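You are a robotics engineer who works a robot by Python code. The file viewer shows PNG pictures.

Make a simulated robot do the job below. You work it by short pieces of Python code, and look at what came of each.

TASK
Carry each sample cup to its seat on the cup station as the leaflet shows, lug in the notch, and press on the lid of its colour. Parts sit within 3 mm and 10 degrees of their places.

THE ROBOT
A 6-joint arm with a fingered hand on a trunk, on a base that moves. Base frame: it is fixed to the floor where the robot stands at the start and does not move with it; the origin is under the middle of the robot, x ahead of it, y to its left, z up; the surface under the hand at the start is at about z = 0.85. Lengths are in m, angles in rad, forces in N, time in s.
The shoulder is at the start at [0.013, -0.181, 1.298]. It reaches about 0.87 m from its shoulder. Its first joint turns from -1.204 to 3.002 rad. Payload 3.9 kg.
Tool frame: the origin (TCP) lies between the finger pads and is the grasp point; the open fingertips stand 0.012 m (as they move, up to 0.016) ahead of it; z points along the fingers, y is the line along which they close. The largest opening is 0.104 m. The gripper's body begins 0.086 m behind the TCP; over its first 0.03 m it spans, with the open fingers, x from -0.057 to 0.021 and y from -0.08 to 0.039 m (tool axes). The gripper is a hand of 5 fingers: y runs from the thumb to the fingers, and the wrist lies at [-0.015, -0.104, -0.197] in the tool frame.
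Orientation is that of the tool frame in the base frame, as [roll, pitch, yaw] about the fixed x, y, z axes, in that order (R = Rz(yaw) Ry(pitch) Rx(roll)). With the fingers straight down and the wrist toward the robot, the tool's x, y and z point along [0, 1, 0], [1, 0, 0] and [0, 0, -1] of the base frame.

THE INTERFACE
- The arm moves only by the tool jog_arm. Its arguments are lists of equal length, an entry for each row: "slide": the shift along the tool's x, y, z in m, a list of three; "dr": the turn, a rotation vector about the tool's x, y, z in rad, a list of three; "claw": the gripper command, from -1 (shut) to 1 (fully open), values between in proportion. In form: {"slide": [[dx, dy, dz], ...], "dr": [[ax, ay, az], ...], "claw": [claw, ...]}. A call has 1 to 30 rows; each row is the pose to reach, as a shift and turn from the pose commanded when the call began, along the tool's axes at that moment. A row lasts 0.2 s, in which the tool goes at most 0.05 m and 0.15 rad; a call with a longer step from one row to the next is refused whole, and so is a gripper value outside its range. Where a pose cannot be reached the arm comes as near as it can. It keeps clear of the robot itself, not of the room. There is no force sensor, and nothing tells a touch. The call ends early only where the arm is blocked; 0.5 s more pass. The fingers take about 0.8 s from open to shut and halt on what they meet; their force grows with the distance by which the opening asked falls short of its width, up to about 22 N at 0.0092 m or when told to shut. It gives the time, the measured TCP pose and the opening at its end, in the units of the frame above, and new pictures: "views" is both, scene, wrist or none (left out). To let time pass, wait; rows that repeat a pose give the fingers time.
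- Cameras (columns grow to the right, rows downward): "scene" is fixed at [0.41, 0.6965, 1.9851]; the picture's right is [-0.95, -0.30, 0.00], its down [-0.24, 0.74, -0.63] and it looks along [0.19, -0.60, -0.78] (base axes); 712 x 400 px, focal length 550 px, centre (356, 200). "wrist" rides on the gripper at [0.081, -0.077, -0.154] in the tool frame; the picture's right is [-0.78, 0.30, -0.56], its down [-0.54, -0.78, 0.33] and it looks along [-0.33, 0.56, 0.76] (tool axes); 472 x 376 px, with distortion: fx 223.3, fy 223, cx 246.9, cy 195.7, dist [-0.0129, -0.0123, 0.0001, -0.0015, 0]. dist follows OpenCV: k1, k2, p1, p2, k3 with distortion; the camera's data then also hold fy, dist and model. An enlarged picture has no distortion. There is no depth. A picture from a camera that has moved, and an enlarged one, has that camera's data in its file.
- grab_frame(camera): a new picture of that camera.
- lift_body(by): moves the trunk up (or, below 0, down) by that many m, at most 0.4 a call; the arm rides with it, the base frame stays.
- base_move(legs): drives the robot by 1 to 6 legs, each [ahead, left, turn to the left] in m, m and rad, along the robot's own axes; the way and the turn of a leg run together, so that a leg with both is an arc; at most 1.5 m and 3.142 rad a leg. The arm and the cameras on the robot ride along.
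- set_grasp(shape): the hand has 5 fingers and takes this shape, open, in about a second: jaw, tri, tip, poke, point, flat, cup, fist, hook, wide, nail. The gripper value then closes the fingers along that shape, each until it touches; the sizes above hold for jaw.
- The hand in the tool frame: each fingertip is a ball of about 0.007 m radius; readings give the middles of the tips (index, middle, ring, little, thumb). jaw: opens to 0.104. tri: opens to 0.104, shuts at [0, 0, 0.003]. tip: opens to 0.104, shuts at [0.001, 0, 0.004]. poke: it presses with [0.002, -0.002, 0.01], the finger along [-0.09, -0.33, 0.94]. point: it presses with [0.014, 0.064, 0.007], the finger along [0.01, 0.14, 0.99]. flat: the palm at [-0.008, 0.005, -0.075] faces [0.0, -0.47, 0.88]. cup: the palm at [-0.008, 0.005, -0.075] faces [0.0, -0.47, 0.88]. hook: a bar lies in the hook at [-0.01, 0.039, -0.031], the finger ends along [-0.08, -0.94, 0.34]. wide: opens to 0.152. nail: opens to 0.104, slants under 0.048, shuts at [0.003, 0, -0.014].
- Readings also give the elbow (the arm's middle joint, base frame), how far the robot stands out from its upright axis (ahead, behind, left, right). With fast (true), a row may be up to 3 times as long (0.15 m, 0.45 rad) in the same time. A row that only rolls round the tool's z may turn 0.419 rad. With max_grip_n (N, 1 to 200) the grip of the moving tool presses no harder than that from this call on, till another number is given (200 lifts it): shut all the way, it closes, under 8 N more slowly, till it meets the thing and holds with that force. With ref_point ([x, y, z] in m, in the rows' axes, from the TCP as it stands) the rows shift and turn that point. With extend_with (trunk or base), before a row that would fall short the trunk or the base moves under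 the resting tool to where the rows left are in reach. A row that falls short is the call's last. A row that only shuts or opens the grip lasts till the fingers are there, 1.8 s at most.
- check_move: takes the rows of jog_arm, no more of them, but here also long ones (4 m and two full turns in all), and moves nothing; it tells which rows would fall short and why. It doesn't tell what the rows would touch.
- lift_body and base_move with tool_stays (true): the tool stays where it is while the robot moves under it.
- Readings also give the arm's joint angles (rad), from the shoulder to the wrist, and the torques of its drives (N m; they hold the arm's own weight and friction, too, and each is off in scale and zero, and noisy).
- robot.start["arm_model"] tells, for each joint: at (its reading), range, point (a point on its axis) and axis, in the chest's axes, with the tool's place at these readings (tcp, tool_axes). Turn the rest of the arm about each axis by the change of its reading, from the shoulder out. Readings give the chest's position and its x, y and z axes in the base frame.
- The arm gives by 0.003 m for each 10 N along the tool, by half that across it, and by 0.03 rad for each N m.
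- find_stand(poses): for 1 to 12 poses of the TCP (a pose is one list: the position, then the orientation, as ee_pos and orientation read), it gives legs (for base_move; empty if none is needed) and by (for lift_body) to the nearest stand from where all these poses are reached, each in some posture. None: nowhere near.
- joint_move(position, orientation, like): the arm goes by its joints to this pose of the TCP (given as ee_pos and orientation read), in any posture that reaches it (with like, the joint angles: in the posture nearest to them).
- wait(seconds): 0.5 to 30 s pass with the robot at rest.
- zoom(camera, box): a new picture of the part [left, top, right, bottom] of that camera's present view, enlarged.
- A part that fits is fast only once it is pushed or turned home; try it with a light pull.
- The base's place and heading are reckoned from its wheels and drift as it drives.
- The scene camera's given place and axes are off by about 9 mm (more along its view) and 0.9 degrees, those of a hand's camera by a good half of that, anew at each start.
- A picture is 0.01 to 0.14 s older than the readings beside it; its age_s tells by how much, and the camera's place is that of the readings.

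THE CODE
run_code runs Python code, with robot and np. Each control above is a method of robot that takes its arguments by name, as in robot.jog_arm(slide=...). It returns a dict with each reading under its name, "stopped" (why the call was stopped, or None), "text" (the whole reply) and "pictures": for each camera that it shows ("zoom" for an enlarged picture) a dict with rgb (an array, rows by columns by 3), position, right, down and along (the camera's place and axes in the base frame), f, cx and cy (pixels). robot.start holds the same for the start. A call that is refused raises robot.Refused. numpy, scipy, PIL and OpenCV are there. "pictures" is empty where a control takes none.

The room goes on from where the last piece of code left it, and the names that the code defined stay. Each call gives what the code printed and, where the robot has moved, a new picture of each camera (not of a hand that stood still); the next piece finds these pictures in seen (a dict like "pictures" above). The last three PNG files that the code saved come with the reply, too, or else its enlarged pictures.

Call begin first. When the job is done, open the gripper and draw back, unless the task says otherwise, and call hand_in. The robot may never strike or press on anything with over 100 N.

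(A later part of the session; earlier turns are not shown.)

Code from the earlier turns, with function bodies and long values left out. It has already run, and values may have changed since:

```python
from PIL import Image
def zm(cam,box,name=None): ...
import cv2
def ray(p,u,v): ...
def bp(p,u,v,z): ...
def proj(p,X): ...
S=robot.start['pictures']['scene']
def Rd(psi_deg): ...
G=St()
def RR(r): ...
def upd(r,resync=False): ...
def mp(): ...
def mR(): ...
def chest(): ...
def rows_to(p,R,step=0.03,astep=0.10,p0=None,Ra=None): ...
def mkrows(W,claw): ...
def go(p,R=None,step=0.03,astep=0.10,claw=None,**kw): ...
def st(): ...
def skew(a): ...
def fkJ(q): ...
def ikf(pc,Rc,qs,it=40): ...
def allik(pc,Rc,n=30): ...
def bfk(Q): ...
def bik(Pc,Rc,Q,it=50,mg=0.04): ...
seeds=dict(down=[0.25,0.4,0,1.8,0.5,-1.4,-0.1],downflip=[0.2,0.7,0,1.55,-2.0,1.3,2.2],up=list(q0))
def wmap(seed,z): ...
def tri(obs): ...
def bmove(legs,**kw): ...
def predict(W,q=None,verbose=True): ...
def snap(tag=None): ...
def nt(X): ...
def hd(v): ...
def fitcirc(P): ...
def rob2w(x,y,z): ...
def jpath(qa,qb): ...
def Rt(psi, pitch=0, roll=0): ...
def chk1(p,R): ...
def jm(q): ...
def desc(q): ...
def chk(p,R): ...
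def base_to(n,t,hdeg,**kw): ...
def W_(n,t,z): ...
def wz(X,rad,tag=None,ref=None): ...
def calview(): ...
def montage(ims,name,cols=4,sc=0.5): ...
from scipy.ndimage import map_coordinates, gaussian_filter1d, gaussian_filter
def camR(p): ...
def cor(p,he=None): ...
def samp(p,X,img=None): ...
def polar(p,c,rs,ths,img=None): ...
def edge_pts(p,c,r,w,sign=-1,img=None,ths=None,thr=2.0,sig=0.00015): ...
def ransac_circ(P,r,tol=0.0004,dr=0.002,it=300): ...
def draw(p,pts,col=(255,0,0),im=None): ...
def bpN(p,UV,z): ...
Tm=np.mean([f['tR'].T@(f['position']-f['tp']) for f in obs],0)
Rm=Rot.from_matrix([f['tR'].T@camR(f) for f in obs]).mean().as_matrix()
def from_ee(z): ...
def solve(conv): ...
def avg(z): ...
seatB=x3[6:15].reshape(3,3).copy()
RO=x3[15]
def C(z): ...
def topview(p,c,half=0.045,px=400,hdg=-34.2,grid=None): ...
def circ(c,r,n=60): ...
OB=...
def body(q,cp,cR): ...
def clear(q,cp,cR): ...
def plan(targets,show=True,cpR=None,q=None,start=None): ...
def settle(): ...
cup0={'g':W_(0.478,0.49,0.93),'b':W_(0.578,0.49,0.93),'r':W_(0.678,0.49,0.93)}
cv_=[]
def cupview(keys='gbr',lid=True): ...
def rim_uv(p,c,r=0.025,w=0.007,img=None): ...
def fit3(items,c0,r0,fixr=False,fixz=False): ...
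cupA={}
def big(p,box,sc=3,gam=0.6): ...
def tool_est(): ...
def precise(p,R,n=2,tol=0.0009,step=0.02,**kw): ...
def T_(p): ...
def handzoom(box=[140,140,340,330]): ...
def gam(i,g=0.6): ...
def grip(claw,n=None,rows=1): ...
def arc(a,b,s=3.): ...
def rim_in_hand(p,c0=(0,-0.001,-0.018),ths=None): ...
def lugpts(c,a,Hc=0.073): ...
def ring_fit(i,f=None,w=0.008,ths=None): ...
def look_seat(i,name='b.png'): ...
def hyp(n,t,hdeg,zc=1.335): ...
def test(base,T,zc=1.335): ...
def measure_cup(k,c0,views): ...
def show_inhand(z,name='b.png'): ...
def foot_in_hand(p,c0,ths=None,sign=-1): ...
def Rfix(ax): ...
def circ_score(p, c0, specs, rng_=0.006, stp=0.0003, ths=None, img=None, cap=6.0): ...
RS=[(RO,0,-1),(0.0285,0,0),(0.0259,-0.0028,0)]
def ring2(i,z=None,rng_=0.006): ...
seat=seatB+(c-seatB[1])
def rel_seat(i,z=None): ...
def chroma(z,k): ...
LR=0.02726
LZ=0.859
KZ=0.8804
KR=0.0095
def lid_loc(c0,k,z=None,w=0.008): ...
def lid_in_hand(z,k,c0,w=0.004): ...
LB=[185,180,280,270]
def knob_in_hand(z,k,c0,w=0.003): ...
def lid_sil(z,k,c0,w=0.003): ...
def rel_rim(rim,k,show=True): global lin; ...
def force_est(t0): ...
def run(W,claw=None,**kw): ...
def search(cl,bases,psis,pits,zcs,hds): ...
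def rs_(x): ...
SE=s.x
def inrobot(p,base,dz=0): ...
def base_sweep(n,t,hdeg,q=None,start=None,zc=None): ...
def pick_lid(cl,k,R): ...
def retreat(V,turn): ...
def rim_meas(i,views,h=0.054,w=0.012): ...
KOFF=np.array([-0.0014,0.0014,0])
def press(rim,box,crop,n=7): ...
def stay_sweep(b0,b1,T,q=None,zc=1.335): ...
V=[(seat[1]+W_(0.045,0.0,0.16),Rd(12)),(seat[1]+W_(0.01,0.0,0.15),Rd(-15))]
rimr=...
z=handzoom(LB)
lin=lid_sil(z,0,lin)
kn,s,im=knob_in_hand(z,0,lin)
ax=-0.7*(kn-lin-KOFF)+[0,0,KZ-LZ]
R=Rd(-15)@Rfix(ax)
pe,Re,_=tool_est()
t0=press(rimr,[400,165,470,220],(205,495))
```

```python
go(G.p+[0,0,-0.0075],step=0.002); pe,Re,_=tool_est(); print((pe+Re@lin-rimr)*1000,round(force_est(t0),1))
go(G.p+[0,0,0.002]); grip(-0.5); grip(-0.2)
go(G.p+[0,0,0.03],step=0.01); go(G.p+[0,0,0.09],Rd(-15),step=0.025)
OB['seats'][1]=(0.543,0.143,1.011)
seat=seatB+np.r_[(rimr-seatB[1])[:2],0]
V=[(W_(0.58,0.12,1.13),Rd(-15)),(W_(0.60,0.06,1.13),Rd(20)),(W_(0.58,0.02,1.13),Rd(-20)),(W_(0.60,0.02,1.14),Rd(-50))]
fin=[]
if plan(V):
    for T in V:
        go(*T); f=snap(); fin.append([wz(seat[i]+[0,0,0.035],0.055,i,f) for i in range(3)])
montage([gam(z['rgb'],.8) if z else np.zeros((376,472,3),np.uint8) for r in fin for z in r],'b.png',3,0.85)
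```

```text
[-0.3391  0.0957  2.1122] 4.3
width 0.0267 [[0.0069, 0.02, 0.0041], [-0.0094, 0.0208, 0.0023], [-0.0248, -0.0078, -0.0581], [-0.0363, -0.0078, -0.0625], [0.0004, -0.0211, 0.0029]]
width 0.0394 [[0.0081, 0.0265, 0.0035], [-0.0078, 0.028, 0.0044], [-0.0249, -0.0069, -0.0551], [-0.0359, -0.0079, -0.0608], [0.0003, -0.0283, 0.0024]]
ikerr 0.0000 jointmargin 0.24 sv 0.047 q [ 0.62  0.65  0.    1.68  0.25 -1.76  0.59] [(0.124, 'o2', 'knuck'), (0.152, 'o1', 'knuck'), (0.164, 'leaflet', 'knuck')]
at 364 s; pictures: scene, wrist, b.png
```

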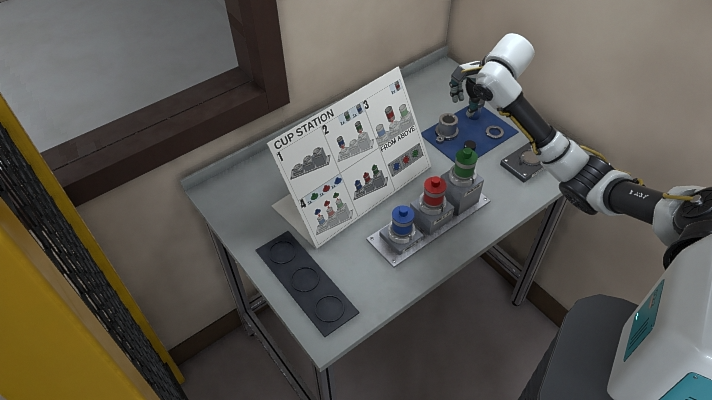

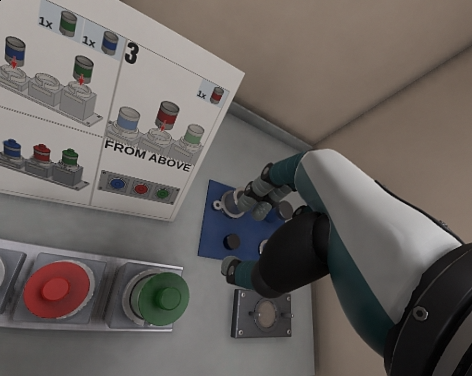

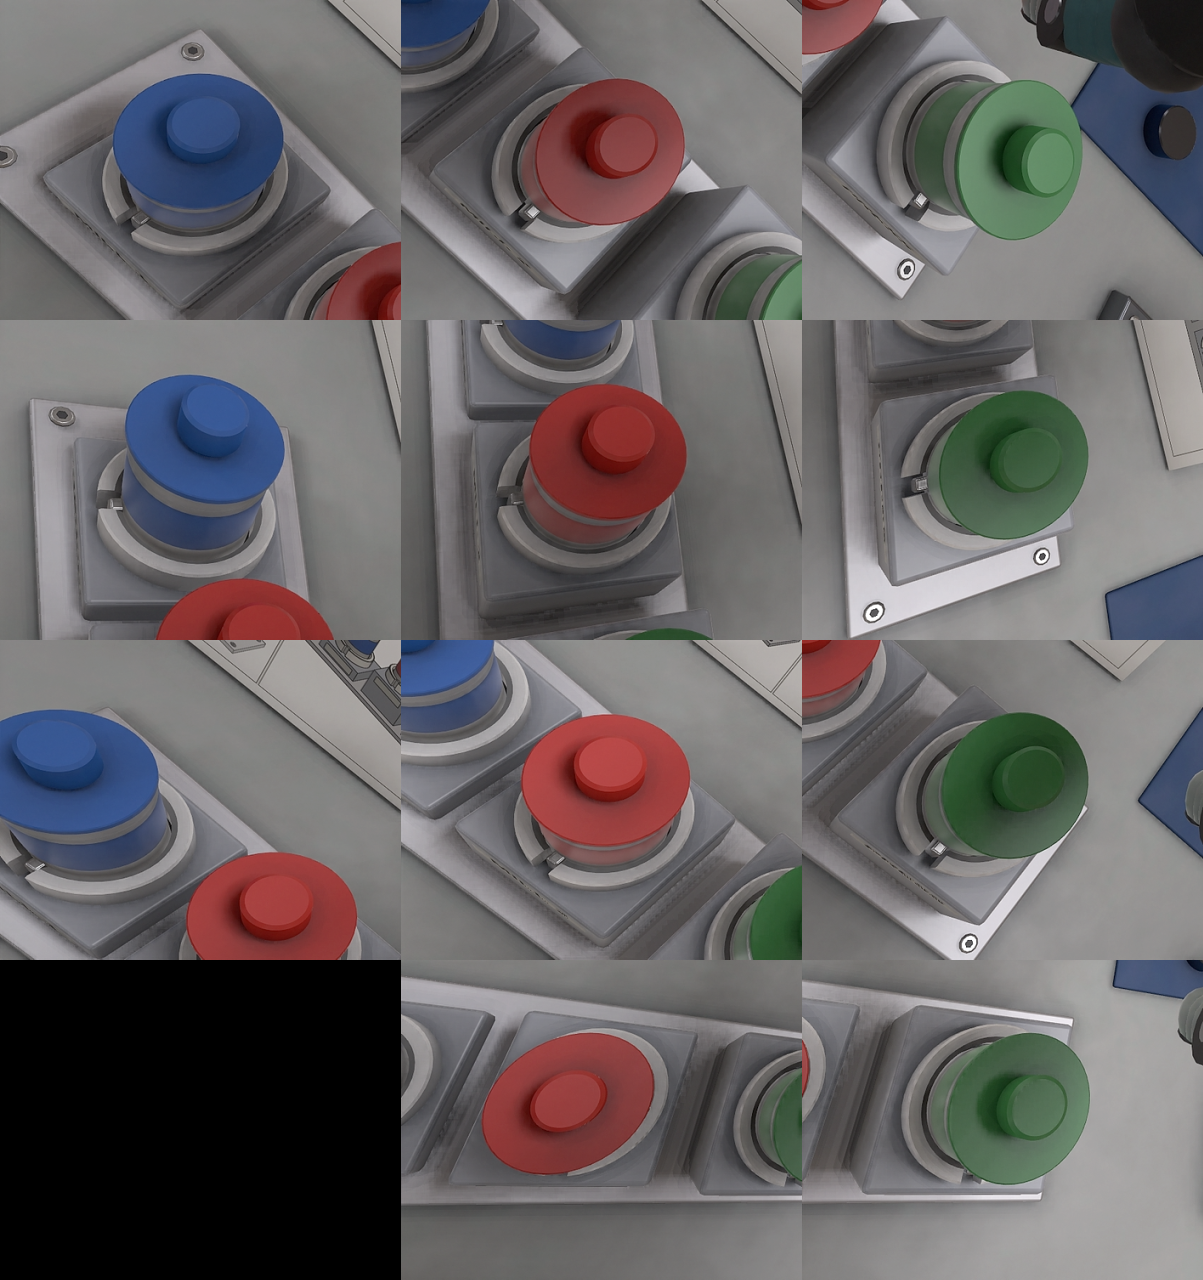

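```python
for i,k in ((0,2),(1,0),(2,1)):
    it=[];ir=[]
    for r in fin:
        z=r[i]
        if z is None: continue
        p=C(z); img=chroma(z,k); c0=seat[i]+[0,0,0.0555]
        c,s=circ_score(p,c0,[(LR,0,-1)],0.004,0.0004,img=img,cap=10.)
        P=edge_pts(p,c,LR,0.0009,-1,img,thr=4); o=ransac_circ(P,LR,0.0003,0.001); it.append((p,proj(p,P[o[3]])))
        cc,s=circ_score(p,seat[i],RS,0.003,ths=np.radians(np.arange(-80,81,2.)+hd(p['position']-seat[i]))); ir.append(cc)
    c,rr,sd=fit3(it,c0,LR,fixr=True); rc=np.median(ir,0)
    print(i,'lid flange rel. ring top mm',(c-rc)*1000,'sd',round(sd,2),'ring spread',np.std(ir,0)[:2]*1000)
```

```text
0 lid flange rel. ring top mm [-1.1046  0.1383 59.2711] sd 0.82 ring spread [0.829  0.4724]
1 lid flange rel. ring top mm [-0.296  -0.0183 57.0615] sd 0.7 ring spread [0.6357 0.6641]
2 lid flange rel. ring top mm [-0.0495  0.4174 57.6778] sd 0.65 ring spread [0.5065 0.6907]
at 364 s; pictures: none, as the robot has not moved
```

```python
ims=[]
for i,k in ((0,2),(1,0),(2,1)):
    it=[]
    for r in fin:
        z=r[i]
        if z is None: continue
        p=C(z); c0=seat[i]+[0,0,0.077]
        c,s=circ_score(p,c0,[(KR,0,0)],0.003,0.0002,cap=3.)
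        it.append((p,proj(p,c)[0],s)); ims.append(draw(p,circ(c,KR,24),(255,255,0),gam(z['rgb'],.8)))
    X=tri([(p,*uv) for p,uv,s in it]); print(i,'knob top rel. seat mm',(X-seat[i])*1000,[round(s,2) for _,_,s in it],[np.round(np.linalg.norm(bp(p,*uv,X[2])-X)*1000,1) for p,uv,s in it])
montage(ims,'b.png',4,0.7)
montage([gam(zm('scene',b)['rgb'][:,130:580],.75) for b in ([370,200,434,250],[400,170,464,222],[432,142,496,196])],'a.png',3,1)
```

```text
0 knob top rel. seat mm [-3.0714  0.4524 82.1303] [np.float64(0.75), np.float64(0.68), np.float64(0.77)] [np.float64(0.5), np.float64(0.9), np.float64(0.9)]
1 knob top rel. seat mm [-1.5442 -0.0188 80.2384] [np.float64(1.0), np.float64(0.77), np.float64(0.99), np.float64(0.99)] [np.float64(0.7), np.float64(1.1), np.float64(0.4), np.float64(1.4)]
2 knob top rel. seat mm [-0.1097 -0.071  79.9682] [np.float64(1.0), np.float64(0.81), np.float64(0.66), np.float64(0.91)] [np.float64(0.7), np.float64(0.9), np.float64(0.4), np.float64(1.3)]
at 364 s; pictures: b.png, a.png
```

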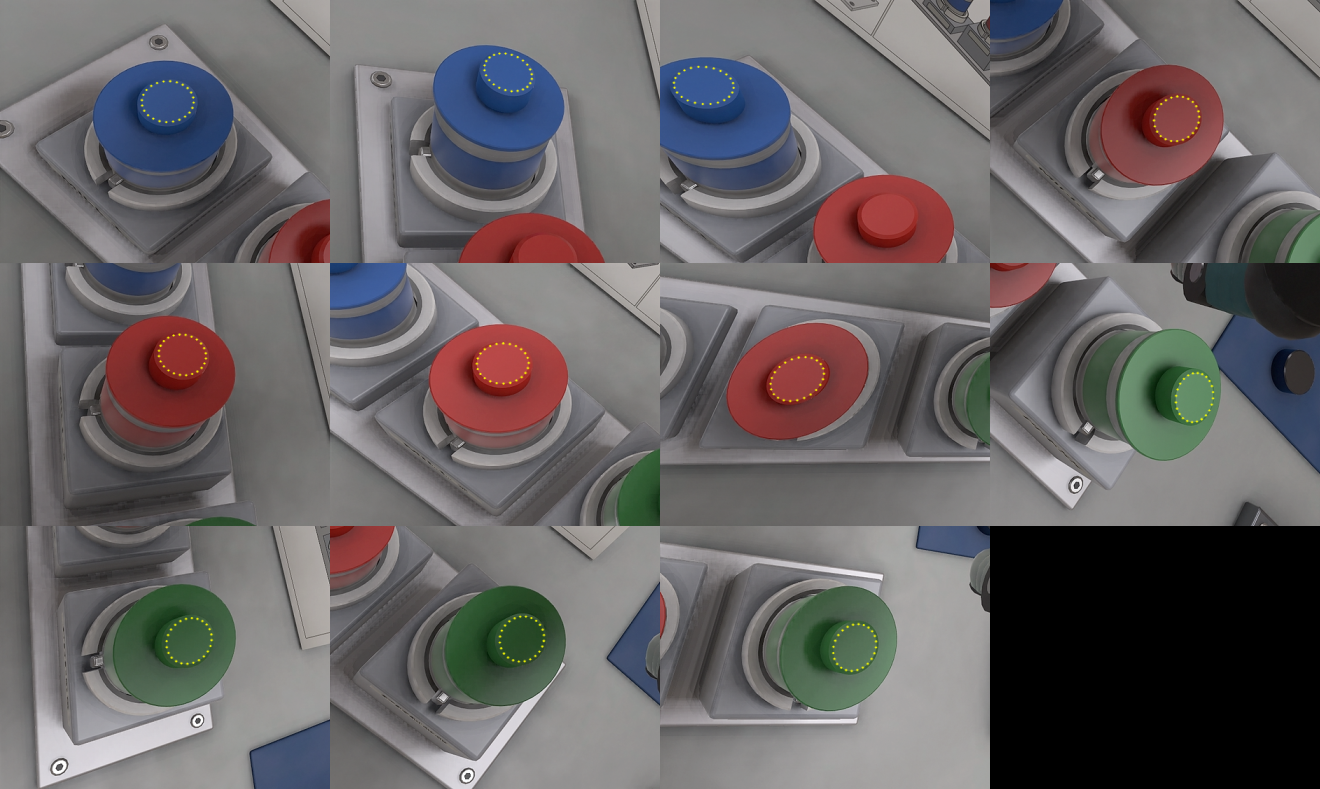

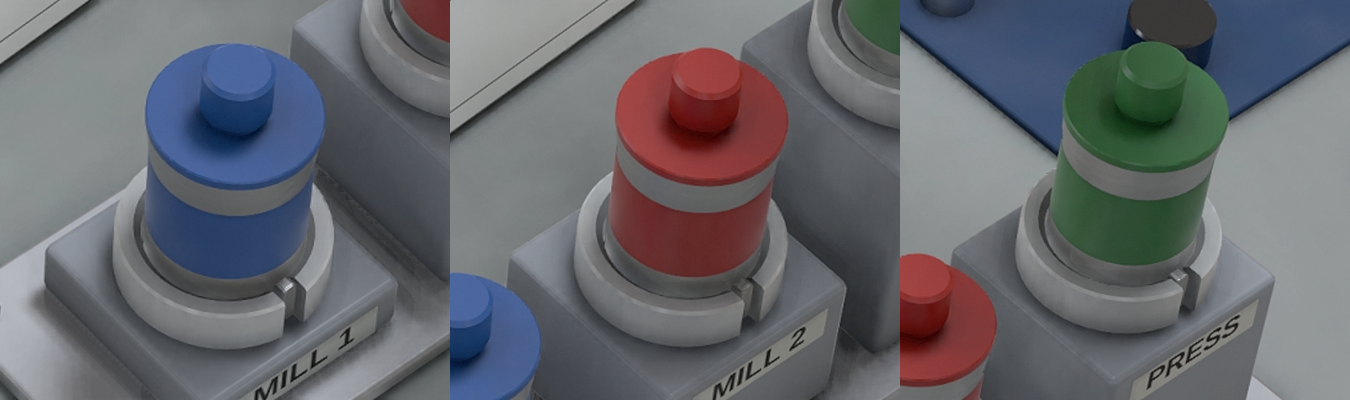

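```python
def zscan(p,c,r,z0,z1,ths,img,sg):
    g=gaussian_filter(img,0.8); e=np.c_[np.cos(ths),np.sin(ths),0*ths]; zs=np.arange(z0,z1,0.0001)
    I=np.array([np.nanmean(samp(p,c+e*r+[0,0,h],g)) for h in zs]); d=sg*gaussian_filter1d(I,3,order=1,mode='nearest')
    return zs[np.argmax(d)]
ims=[]
for i,k,b in ((0,2,[370,200,434,250]),(1,0,[400,170,464,222]),(2,1,[432,142,496,196])):
    z=zm('scene',b); p=cor(z,SE); a0=hd(p['position']-seatB[i]); near=np.radians(a0+np.arange(-45,30,2.))
    c,s=circ_score(p,seatB[i],[(RO,0,0),(0.0285,0,0)],0.004,0.0003,ths=np.radians(a0+np.arange(-100,101,2.)))
    ch=chroma(z,k)
    hb=zscan(p,c,0.0257,0.030,0.047,near,ch,-1); hf=zscan(p,c,0.027,0.047,0.06,near,ch,1)
    ck,s2=circ_score(p,c+[0,0,0.0765],[(KR,0,0)],0.004,0.0002,cap=3.); o,d=ray(p,*proj(p,ck)[0]); tt=((c-o)[:2]@d[:2])/(d[:2]@d[:2]); X=o+tt*d
    print(i,'band top %.1f flange underside %.1f knob top %.1f side offset %.1f'%(hb*1e3,hf*1e3,(X[2]-c[2])*1e3,np.linalg.norm((X-c)[:2])*1e3))
    ims.append(draw(p,circ(ck,KR,16),(255,255,0),draw(p,circ(c,RO),im=gam(z['rgb'],.75)))[:,130:580])
montage(ims,'a.png',3,1)
# reference: the open blue cup in the tray, rim minus band top
z=cv_[2][1]['b']; p=C(z); cc=np.r_[fitcirc(bpN(p,rim_uv(p,cup0['b']),cupA['b'][2]))[0],cupA['b'][2]]
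print('open cup: band top below rim',zscan(p,cc,0.0257,-0.025,-0.005,np.radians(hd(p['position']-cc)+np.arange(-40,40,2.)),chroma(z,2),-1)*1e3)
```

```text
0 band top 39.4 flange underside 53.7 knob top 77.4 side offset 0.4
1 band top 39.8 flange underside 54.2 knob top 78.0 side offset 0.3
2 band top 39.2 flange underside 53.6 knob top 77.6 side offset 0.8
open cup: band top below rim -12.700000000000076
at 364 s; pictures: a.png
```

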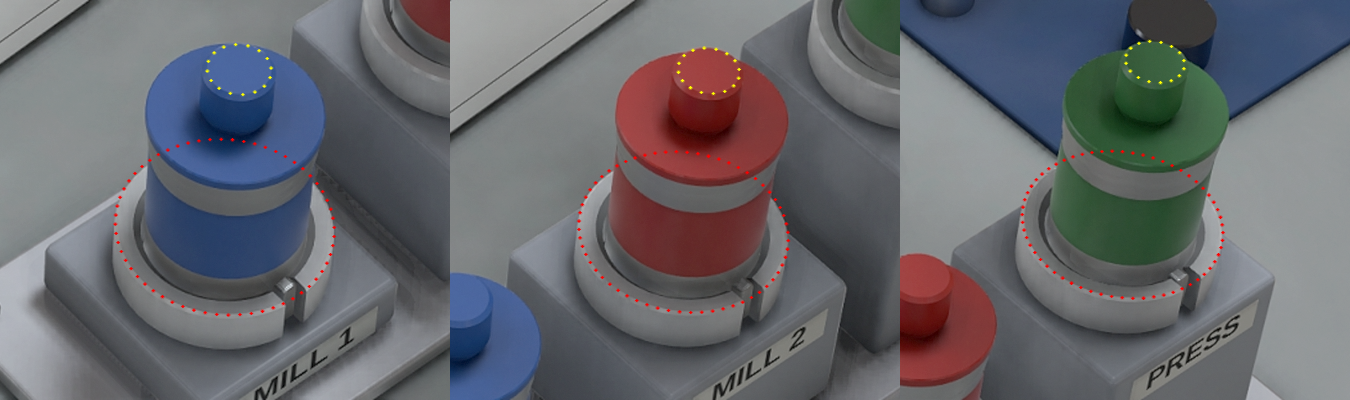

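```python
OB['seats']=[(0.541,0.243,0.976),(0.543,0.143,1.011),(0.545,0.043,1.046)]
J3=[seat[i]+[0,0,0.054] for i in range(3)]
g=[(h,n,t,z,ps,pt,ro) for h in (-10,10) for n in (0.42,0.50) for t in (0.30,0.40,0.48) for z in (1.0,1.06) for ps in (-30,-55,-80) for pt in (30,50) for ro in (0,25)]
CP=[hyp(-0.07,0.255,x[0]) for x in g]; TP=[(W_(*x[1:4]),Rt(*x[4:])) for x in g]
Q,n_,sv=bik(np.array([cR.T@(T[0]-cp) for (cp,cR),T in zip(CP,TP)]),np.array([cR.T@T[1] for (cp,cR),T in zip(CP,TP)]),np.tile(seeds['down'],(len(g),1)),50,0.1)
f0=snap(); out=[]
for k in np.where((n_<5e-4)&(sv>0.04))[0]:
    p=dict(f0); p['position']=TP[k][0]+TP[k][1]@Tm; p['right'],p['down'],p['along']=(TP[k][1]@Rm).T
    uv=proj(p,np.array(J3)); el=[np.degrees(np.arcsin((p['position']-X)[2]/np.linalg.norm(p['position']-X))) for X in J3]
    vis=[(20<u<450 and 20<v<355) and (u<200 or v<135 or (v>320 and u<350)) for u,v in uv]
    m=min(v[0] for v in clear(Q[k],*CP[k]).values())
    if sum(vis)>=2 and m>0.04: out.append((sum(vis),round(max(el),1),g[k],m,np.round(uv).tolist(),np.round(Q[k],2)))
for o in sorted(out,key=lambda o:(-o[0],o[1]))[:8]: print(o)
print(len(out))
```

```text
(np.int64(2), np.float64(30.8), (10, 0.5, 0.3, 1.06, -30, 50, 0), 0.117, [[224.0, 325.0], [307.0, 334.0], [373.0, 340.0]], array([-0.21,  0.16,  0.  ,  2.01, -1.11, -0.81,  1.21]))
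1
at 364 s; pictures: none, as the robot has not moved
```

```python
OB['cups']={'x1':(0.50,-0.25,0.90),'x2':(0.72,-0.12,0.92),'x3':(0.72,-0.23,0.93),'x4':(0.62,-0.12,0.89)}
g=[(h,n,t,z,ps,pt,ro) for h in (-10,-25,-40) for n in (0.46,0.53,0.60) for t in (-0.06,-0.12) for z in (0.97,1.02,1.07) for ps in (-20,5,30) for pt in (20,35,50) for ro in (-20,0,20)]
CP=[hyp(-0.07,0.255,x[0]) for x in g]; TP=[(W_(*x[1:4]),Rt(*x[4:])) for x in g]
Q,n_,sv=bik(np.array([cR.T@(T[0]-cp) for (cp,cR),T in zip(CP,TP)]),np.array([cR.T@T[1] for (cp,cR),T in zip(CP,TP)]),np.tile(seeds['down'],(len(g),1)),50,0.1)
out=[]
for k in np.where((n_<5e-4)&(sv>0.05)&(Q[:,5]<-0.7))[0]:
    p=dict(f0); p['position']=TP[k][0]+TP[k][1]@Tm; p['right'],p['down'],p['along']=(TP[k][1]@Rm).T
    uv=proj(p,np.array(J3)); el=[np.degrees(np.arcsin((p['position']-X)[2]/np.linalg.norm(p['position']-X))) for X in J3]
    vis=[(20<u<450 and 20<v<355) and (u<200 or v<135) for u,v in uv]
    if sum(vis)==3:
        m=min(v[0] for v in clear(Q[k],*CP[k]).values())
        if m>0.04: out.append((np.round(el).tolist(),g[k],m,np.round(uv).tolist(),round(sv[k],3),np.round(Q[k],2)))
for o in sorted(out,key=lambda o:max(o[0]))[:8]: print(o)
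print(len(out))
```

```text
([7.0, 3.0, -2.0], (-40, 0.46, -0.12, 0.97, 5, 50, 0), 0.096, [[99.0, 113.0], [145.0, 122.0], [201.0, 134.0]], np.float64(0.053), array([ 0.38,  0.65,  0.  ,  1.1 ,  2.11, -1.06, -1.54]))
([8.0, 5.0, -0.0], (-25, 0.46, -0.12, 0.97, 30, 35, -20), 0.093, [[177.0, 87.0], [209.0, 106.0], [252.0, 132.0]], np.float64(0.054), array([-0.02,  1.09,  0.  ,  1.3 ,  2.45, -0.9 , -1.84]))
([8.0, 4.0, -3.0], (-25, 0.53, -0.06, 0.97, 5, 50, 0), 0.084, [[75.0, 107.0], [132.0, 119.0], [207.0, 134.0]], np.float64(0.057), array([ 0.19,  0.82,  0.  ,  1.17,  2.39, -0.81, -1.63]))
([8.0, 5.0, -0.0], (-40, 0.46, -0.12, 0.97, 30, 35, -20), 0.093, [[177.0, 87.0], [209.0, 106.0], [252.0, 132.0]], np.float64(0.059), array([ 0.45,  0.63,  0.  ,  1.18,  1.8 , -1.22, -1.62]))
([9.0, 5.0, -0.0], (-40, 0.46, -0.12, 0.97, -20, 50, 20), 0.099, [[44.0, 133.0], [100.0, 133.0], [167.0, 134.0]], np.float64(0.054), array([ 0.27,  0.66,  0.  ,  1.23,  2.19, -0.83, -1.34]))
([10.0, 6.0, -0.0], (-25, 0.53, -0.06, 0.97, 30, 35, -20), 0.061, [[157.0, 76.0], [196.0, 98.0], [252.0, 131.0]], np.float64(0.058), array([ 0.26,  0.83,  0.  ,  1.27,  1.99, -0.94, -1.59]))
([10.0, 6.0, -0.0], (-40, 0.53, -0.06, 0.97, 30, 35, -20), 0.061, [[157.0, 76.0], [196.0, 98.0], [252.0, 131.0]], np.float64(0.051), array([ 0.64,  0.43,  0.  ,  1.01,  1.57, -1.21, -1.62]))
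([11.0, 8.0, 3.0], (-25, 0.53, -0.06, 1.02, 30, 50, -20), 0.085, [[98.0, 128.0], [139.0, 147.0], [197.0, 172.0]], np.float64(0.057), array([ 0.26,  0.89,  0.  ,  1.18,  2.39, -0.99, -1.77]))
104
at 364 s; pictures: none, as the robot has not moved
```

```python
V=[(W_(0.58,0.12,1.13),Rd(0))]
if plan(V):
    go(*V[0]); base_sweep(-0.07,0.255,-25); base_to(-0.07,0.255,-25); print(nt(mp()))
    V=[(W_(0.55,-0.07,1.11),Rt(20,25,-10)),(W_(0.53,-0.07,1.025),Rt(30,50,-20))]
    if plan(V):
        for T in V:
            t_=chk(*T); print(t_[:120])
            if not t_.startswith('every') or not go(*T,step=0.02,astep=0.08): break
        else:
            settle(); f=snap(); zs=[wz(X,0.036,i,f) for i,X in enumerate(J3)]
            montage([gam(z['rgb'],.75) for z in zs if z],'a.png',3,1)
```

```text
ikerr 0.0000 jointmargin 0.26 sv 0.065 q [ 0.62  0.64  0.    1.75  0.75 -1.68 -0.01] [(0.127, 'o2', 'knuck'), (0.159, 'o1', 'knuck'), (0.183, 'leaflet', 'knuck')]
sweep [(0.126, 'o2', 'knuck'), (0.164, 'o1', 'knuck'), (0.194, 'leaflet', 'knuck')] tcp end [ 0.5165 -0.0417  1.1362]
t 368.2 p [ 0.4067 -0.3291  1.1298] err mm [0. 0. 0.] rot err deg [0. 0. 0.] w 0.0396 q [0.609, 0.637, 0.0, 1.782, 0.744, -1.695, 0.002] chest [0.0589, 0.2564, 1.3343] base [0.0854, 0.2496, -0.431]
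[ 0.5213 -0.0436  1.1298]
ikerr 0.0002 jointmargin 0.43 sv 0.056 q [ 0.26  0.92  0.    1.17  2.42 -0.99 -1.78] [(0.096, 'o2', 'knuck'), (0.12, 'ox1', 'wrist'), (0.126, 'wall', 'wrist')]
every row is in reach
every row is in reach
at 374 s; pictures: scene, wrist, a.png
```

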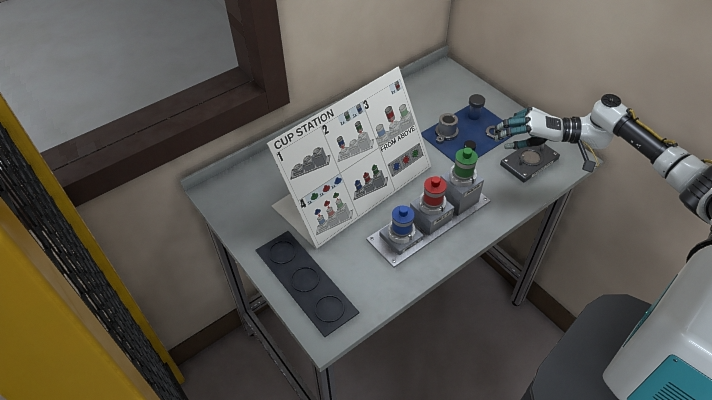

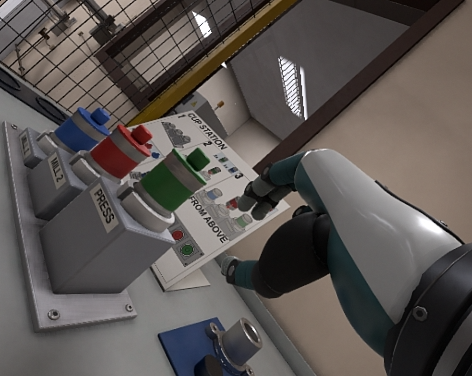

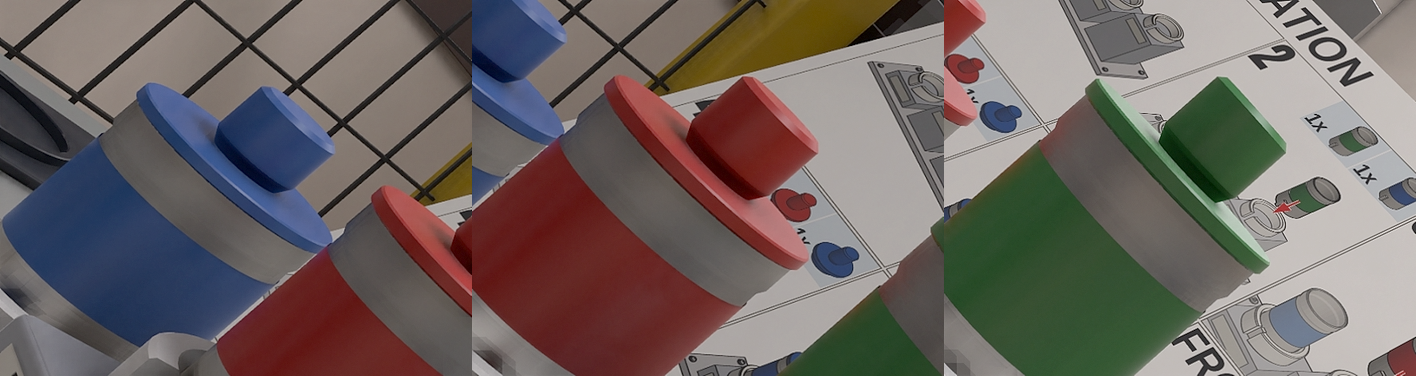

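```python
V=[(W_(0.53,-0.07,1.11),Rt(20,25,-10)),(W_(0.50,-0.08,1.18),Rt(10,20,0))]
if plan(V):
    for T in V: go(*T,step=0.02,astep=0.08)
    grip(1.0,200); upd(robot.wait(seconds=1.5)); st()
s=robot.grab_frame(camera='scene')['pictures']['scene']
montage([S['rgb'][40:380,170:620],s['rgb'][40:380,170:620]],'b.png',2,1.5); zm('scene',[375,135,500,255],'a.png');
```

```text
ikerr 0.0002 jointmargin 0.54 sv 0.037 q [ 0.35  1.24  0.    1.73  1.72 -1.06 -0.47] [(0.1, 'o2', 'knuck'), (0.124, 'wall', 'elbow'), (0.151, 'ox1', 'wrist')]
width 0.1002 [[0.0094, 0.0575, 0.0035], [-0.0082, 0.0592, 0.0038], [-0.0249, -0.0069, -0.0551], [-0.036, -0.0082, -0.0613], [0.0, -0.0604, 0.0009]]
t 378.9 p [ 0.3679 -0.3459  1.1817] err mm [-0.64  1.26  1.7 ] rot err deg [-0.1541 -0.116  -0.0187] w 0.1003 q [0.328, 1.265, 0.0, 1.765, 1.728, -1.03, -0.447] chest [0.0585, 0.2558, 1.3344] base [0.0853, 0.2496, -0.429]
at 379 s; pictures: scene, wrist, b.png, a.png
```

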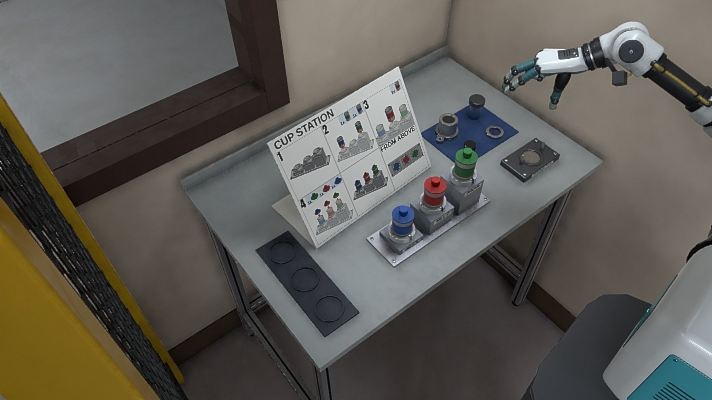

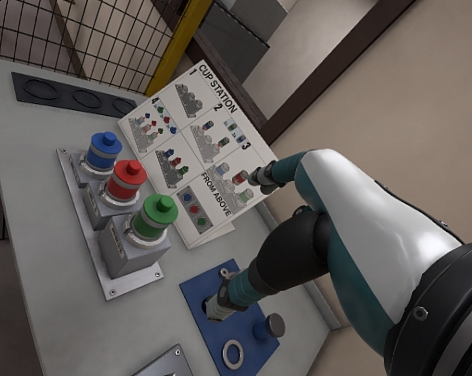

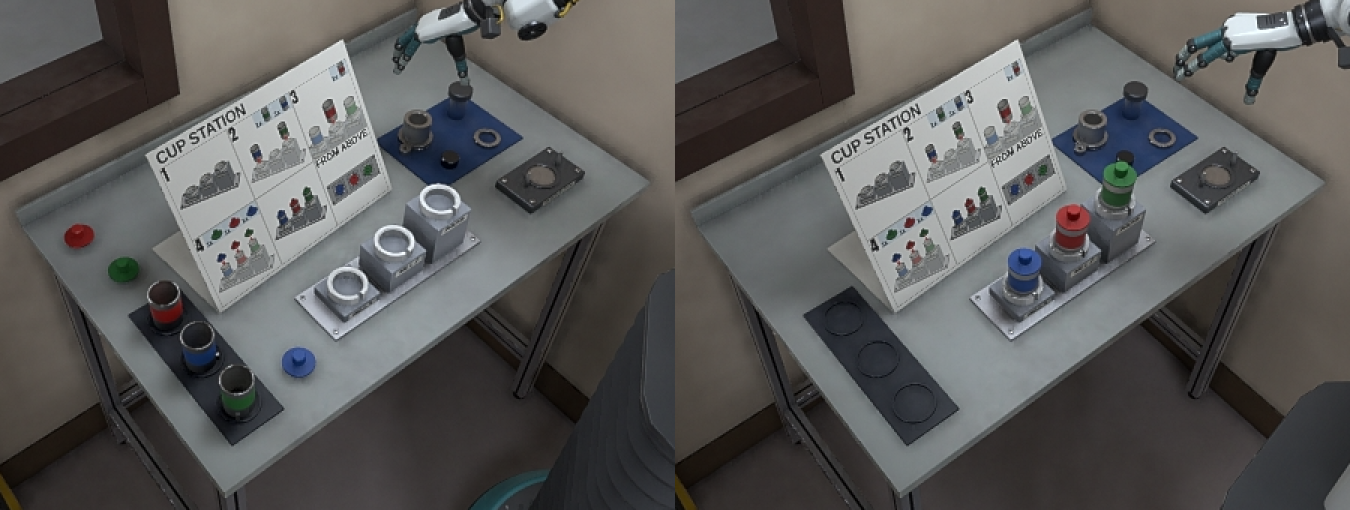

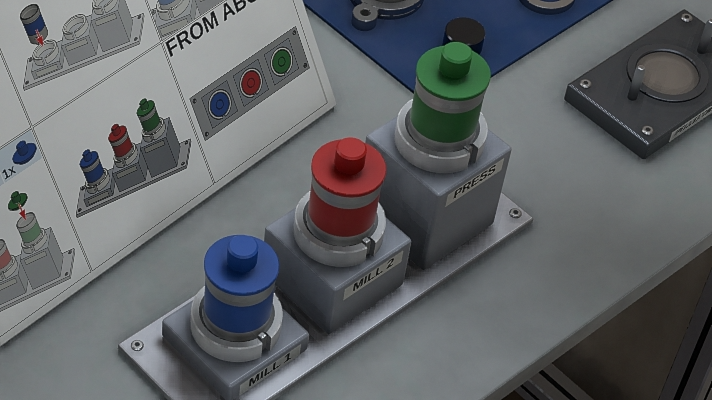

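Request:
hand_in()

```text
Handed in.
```

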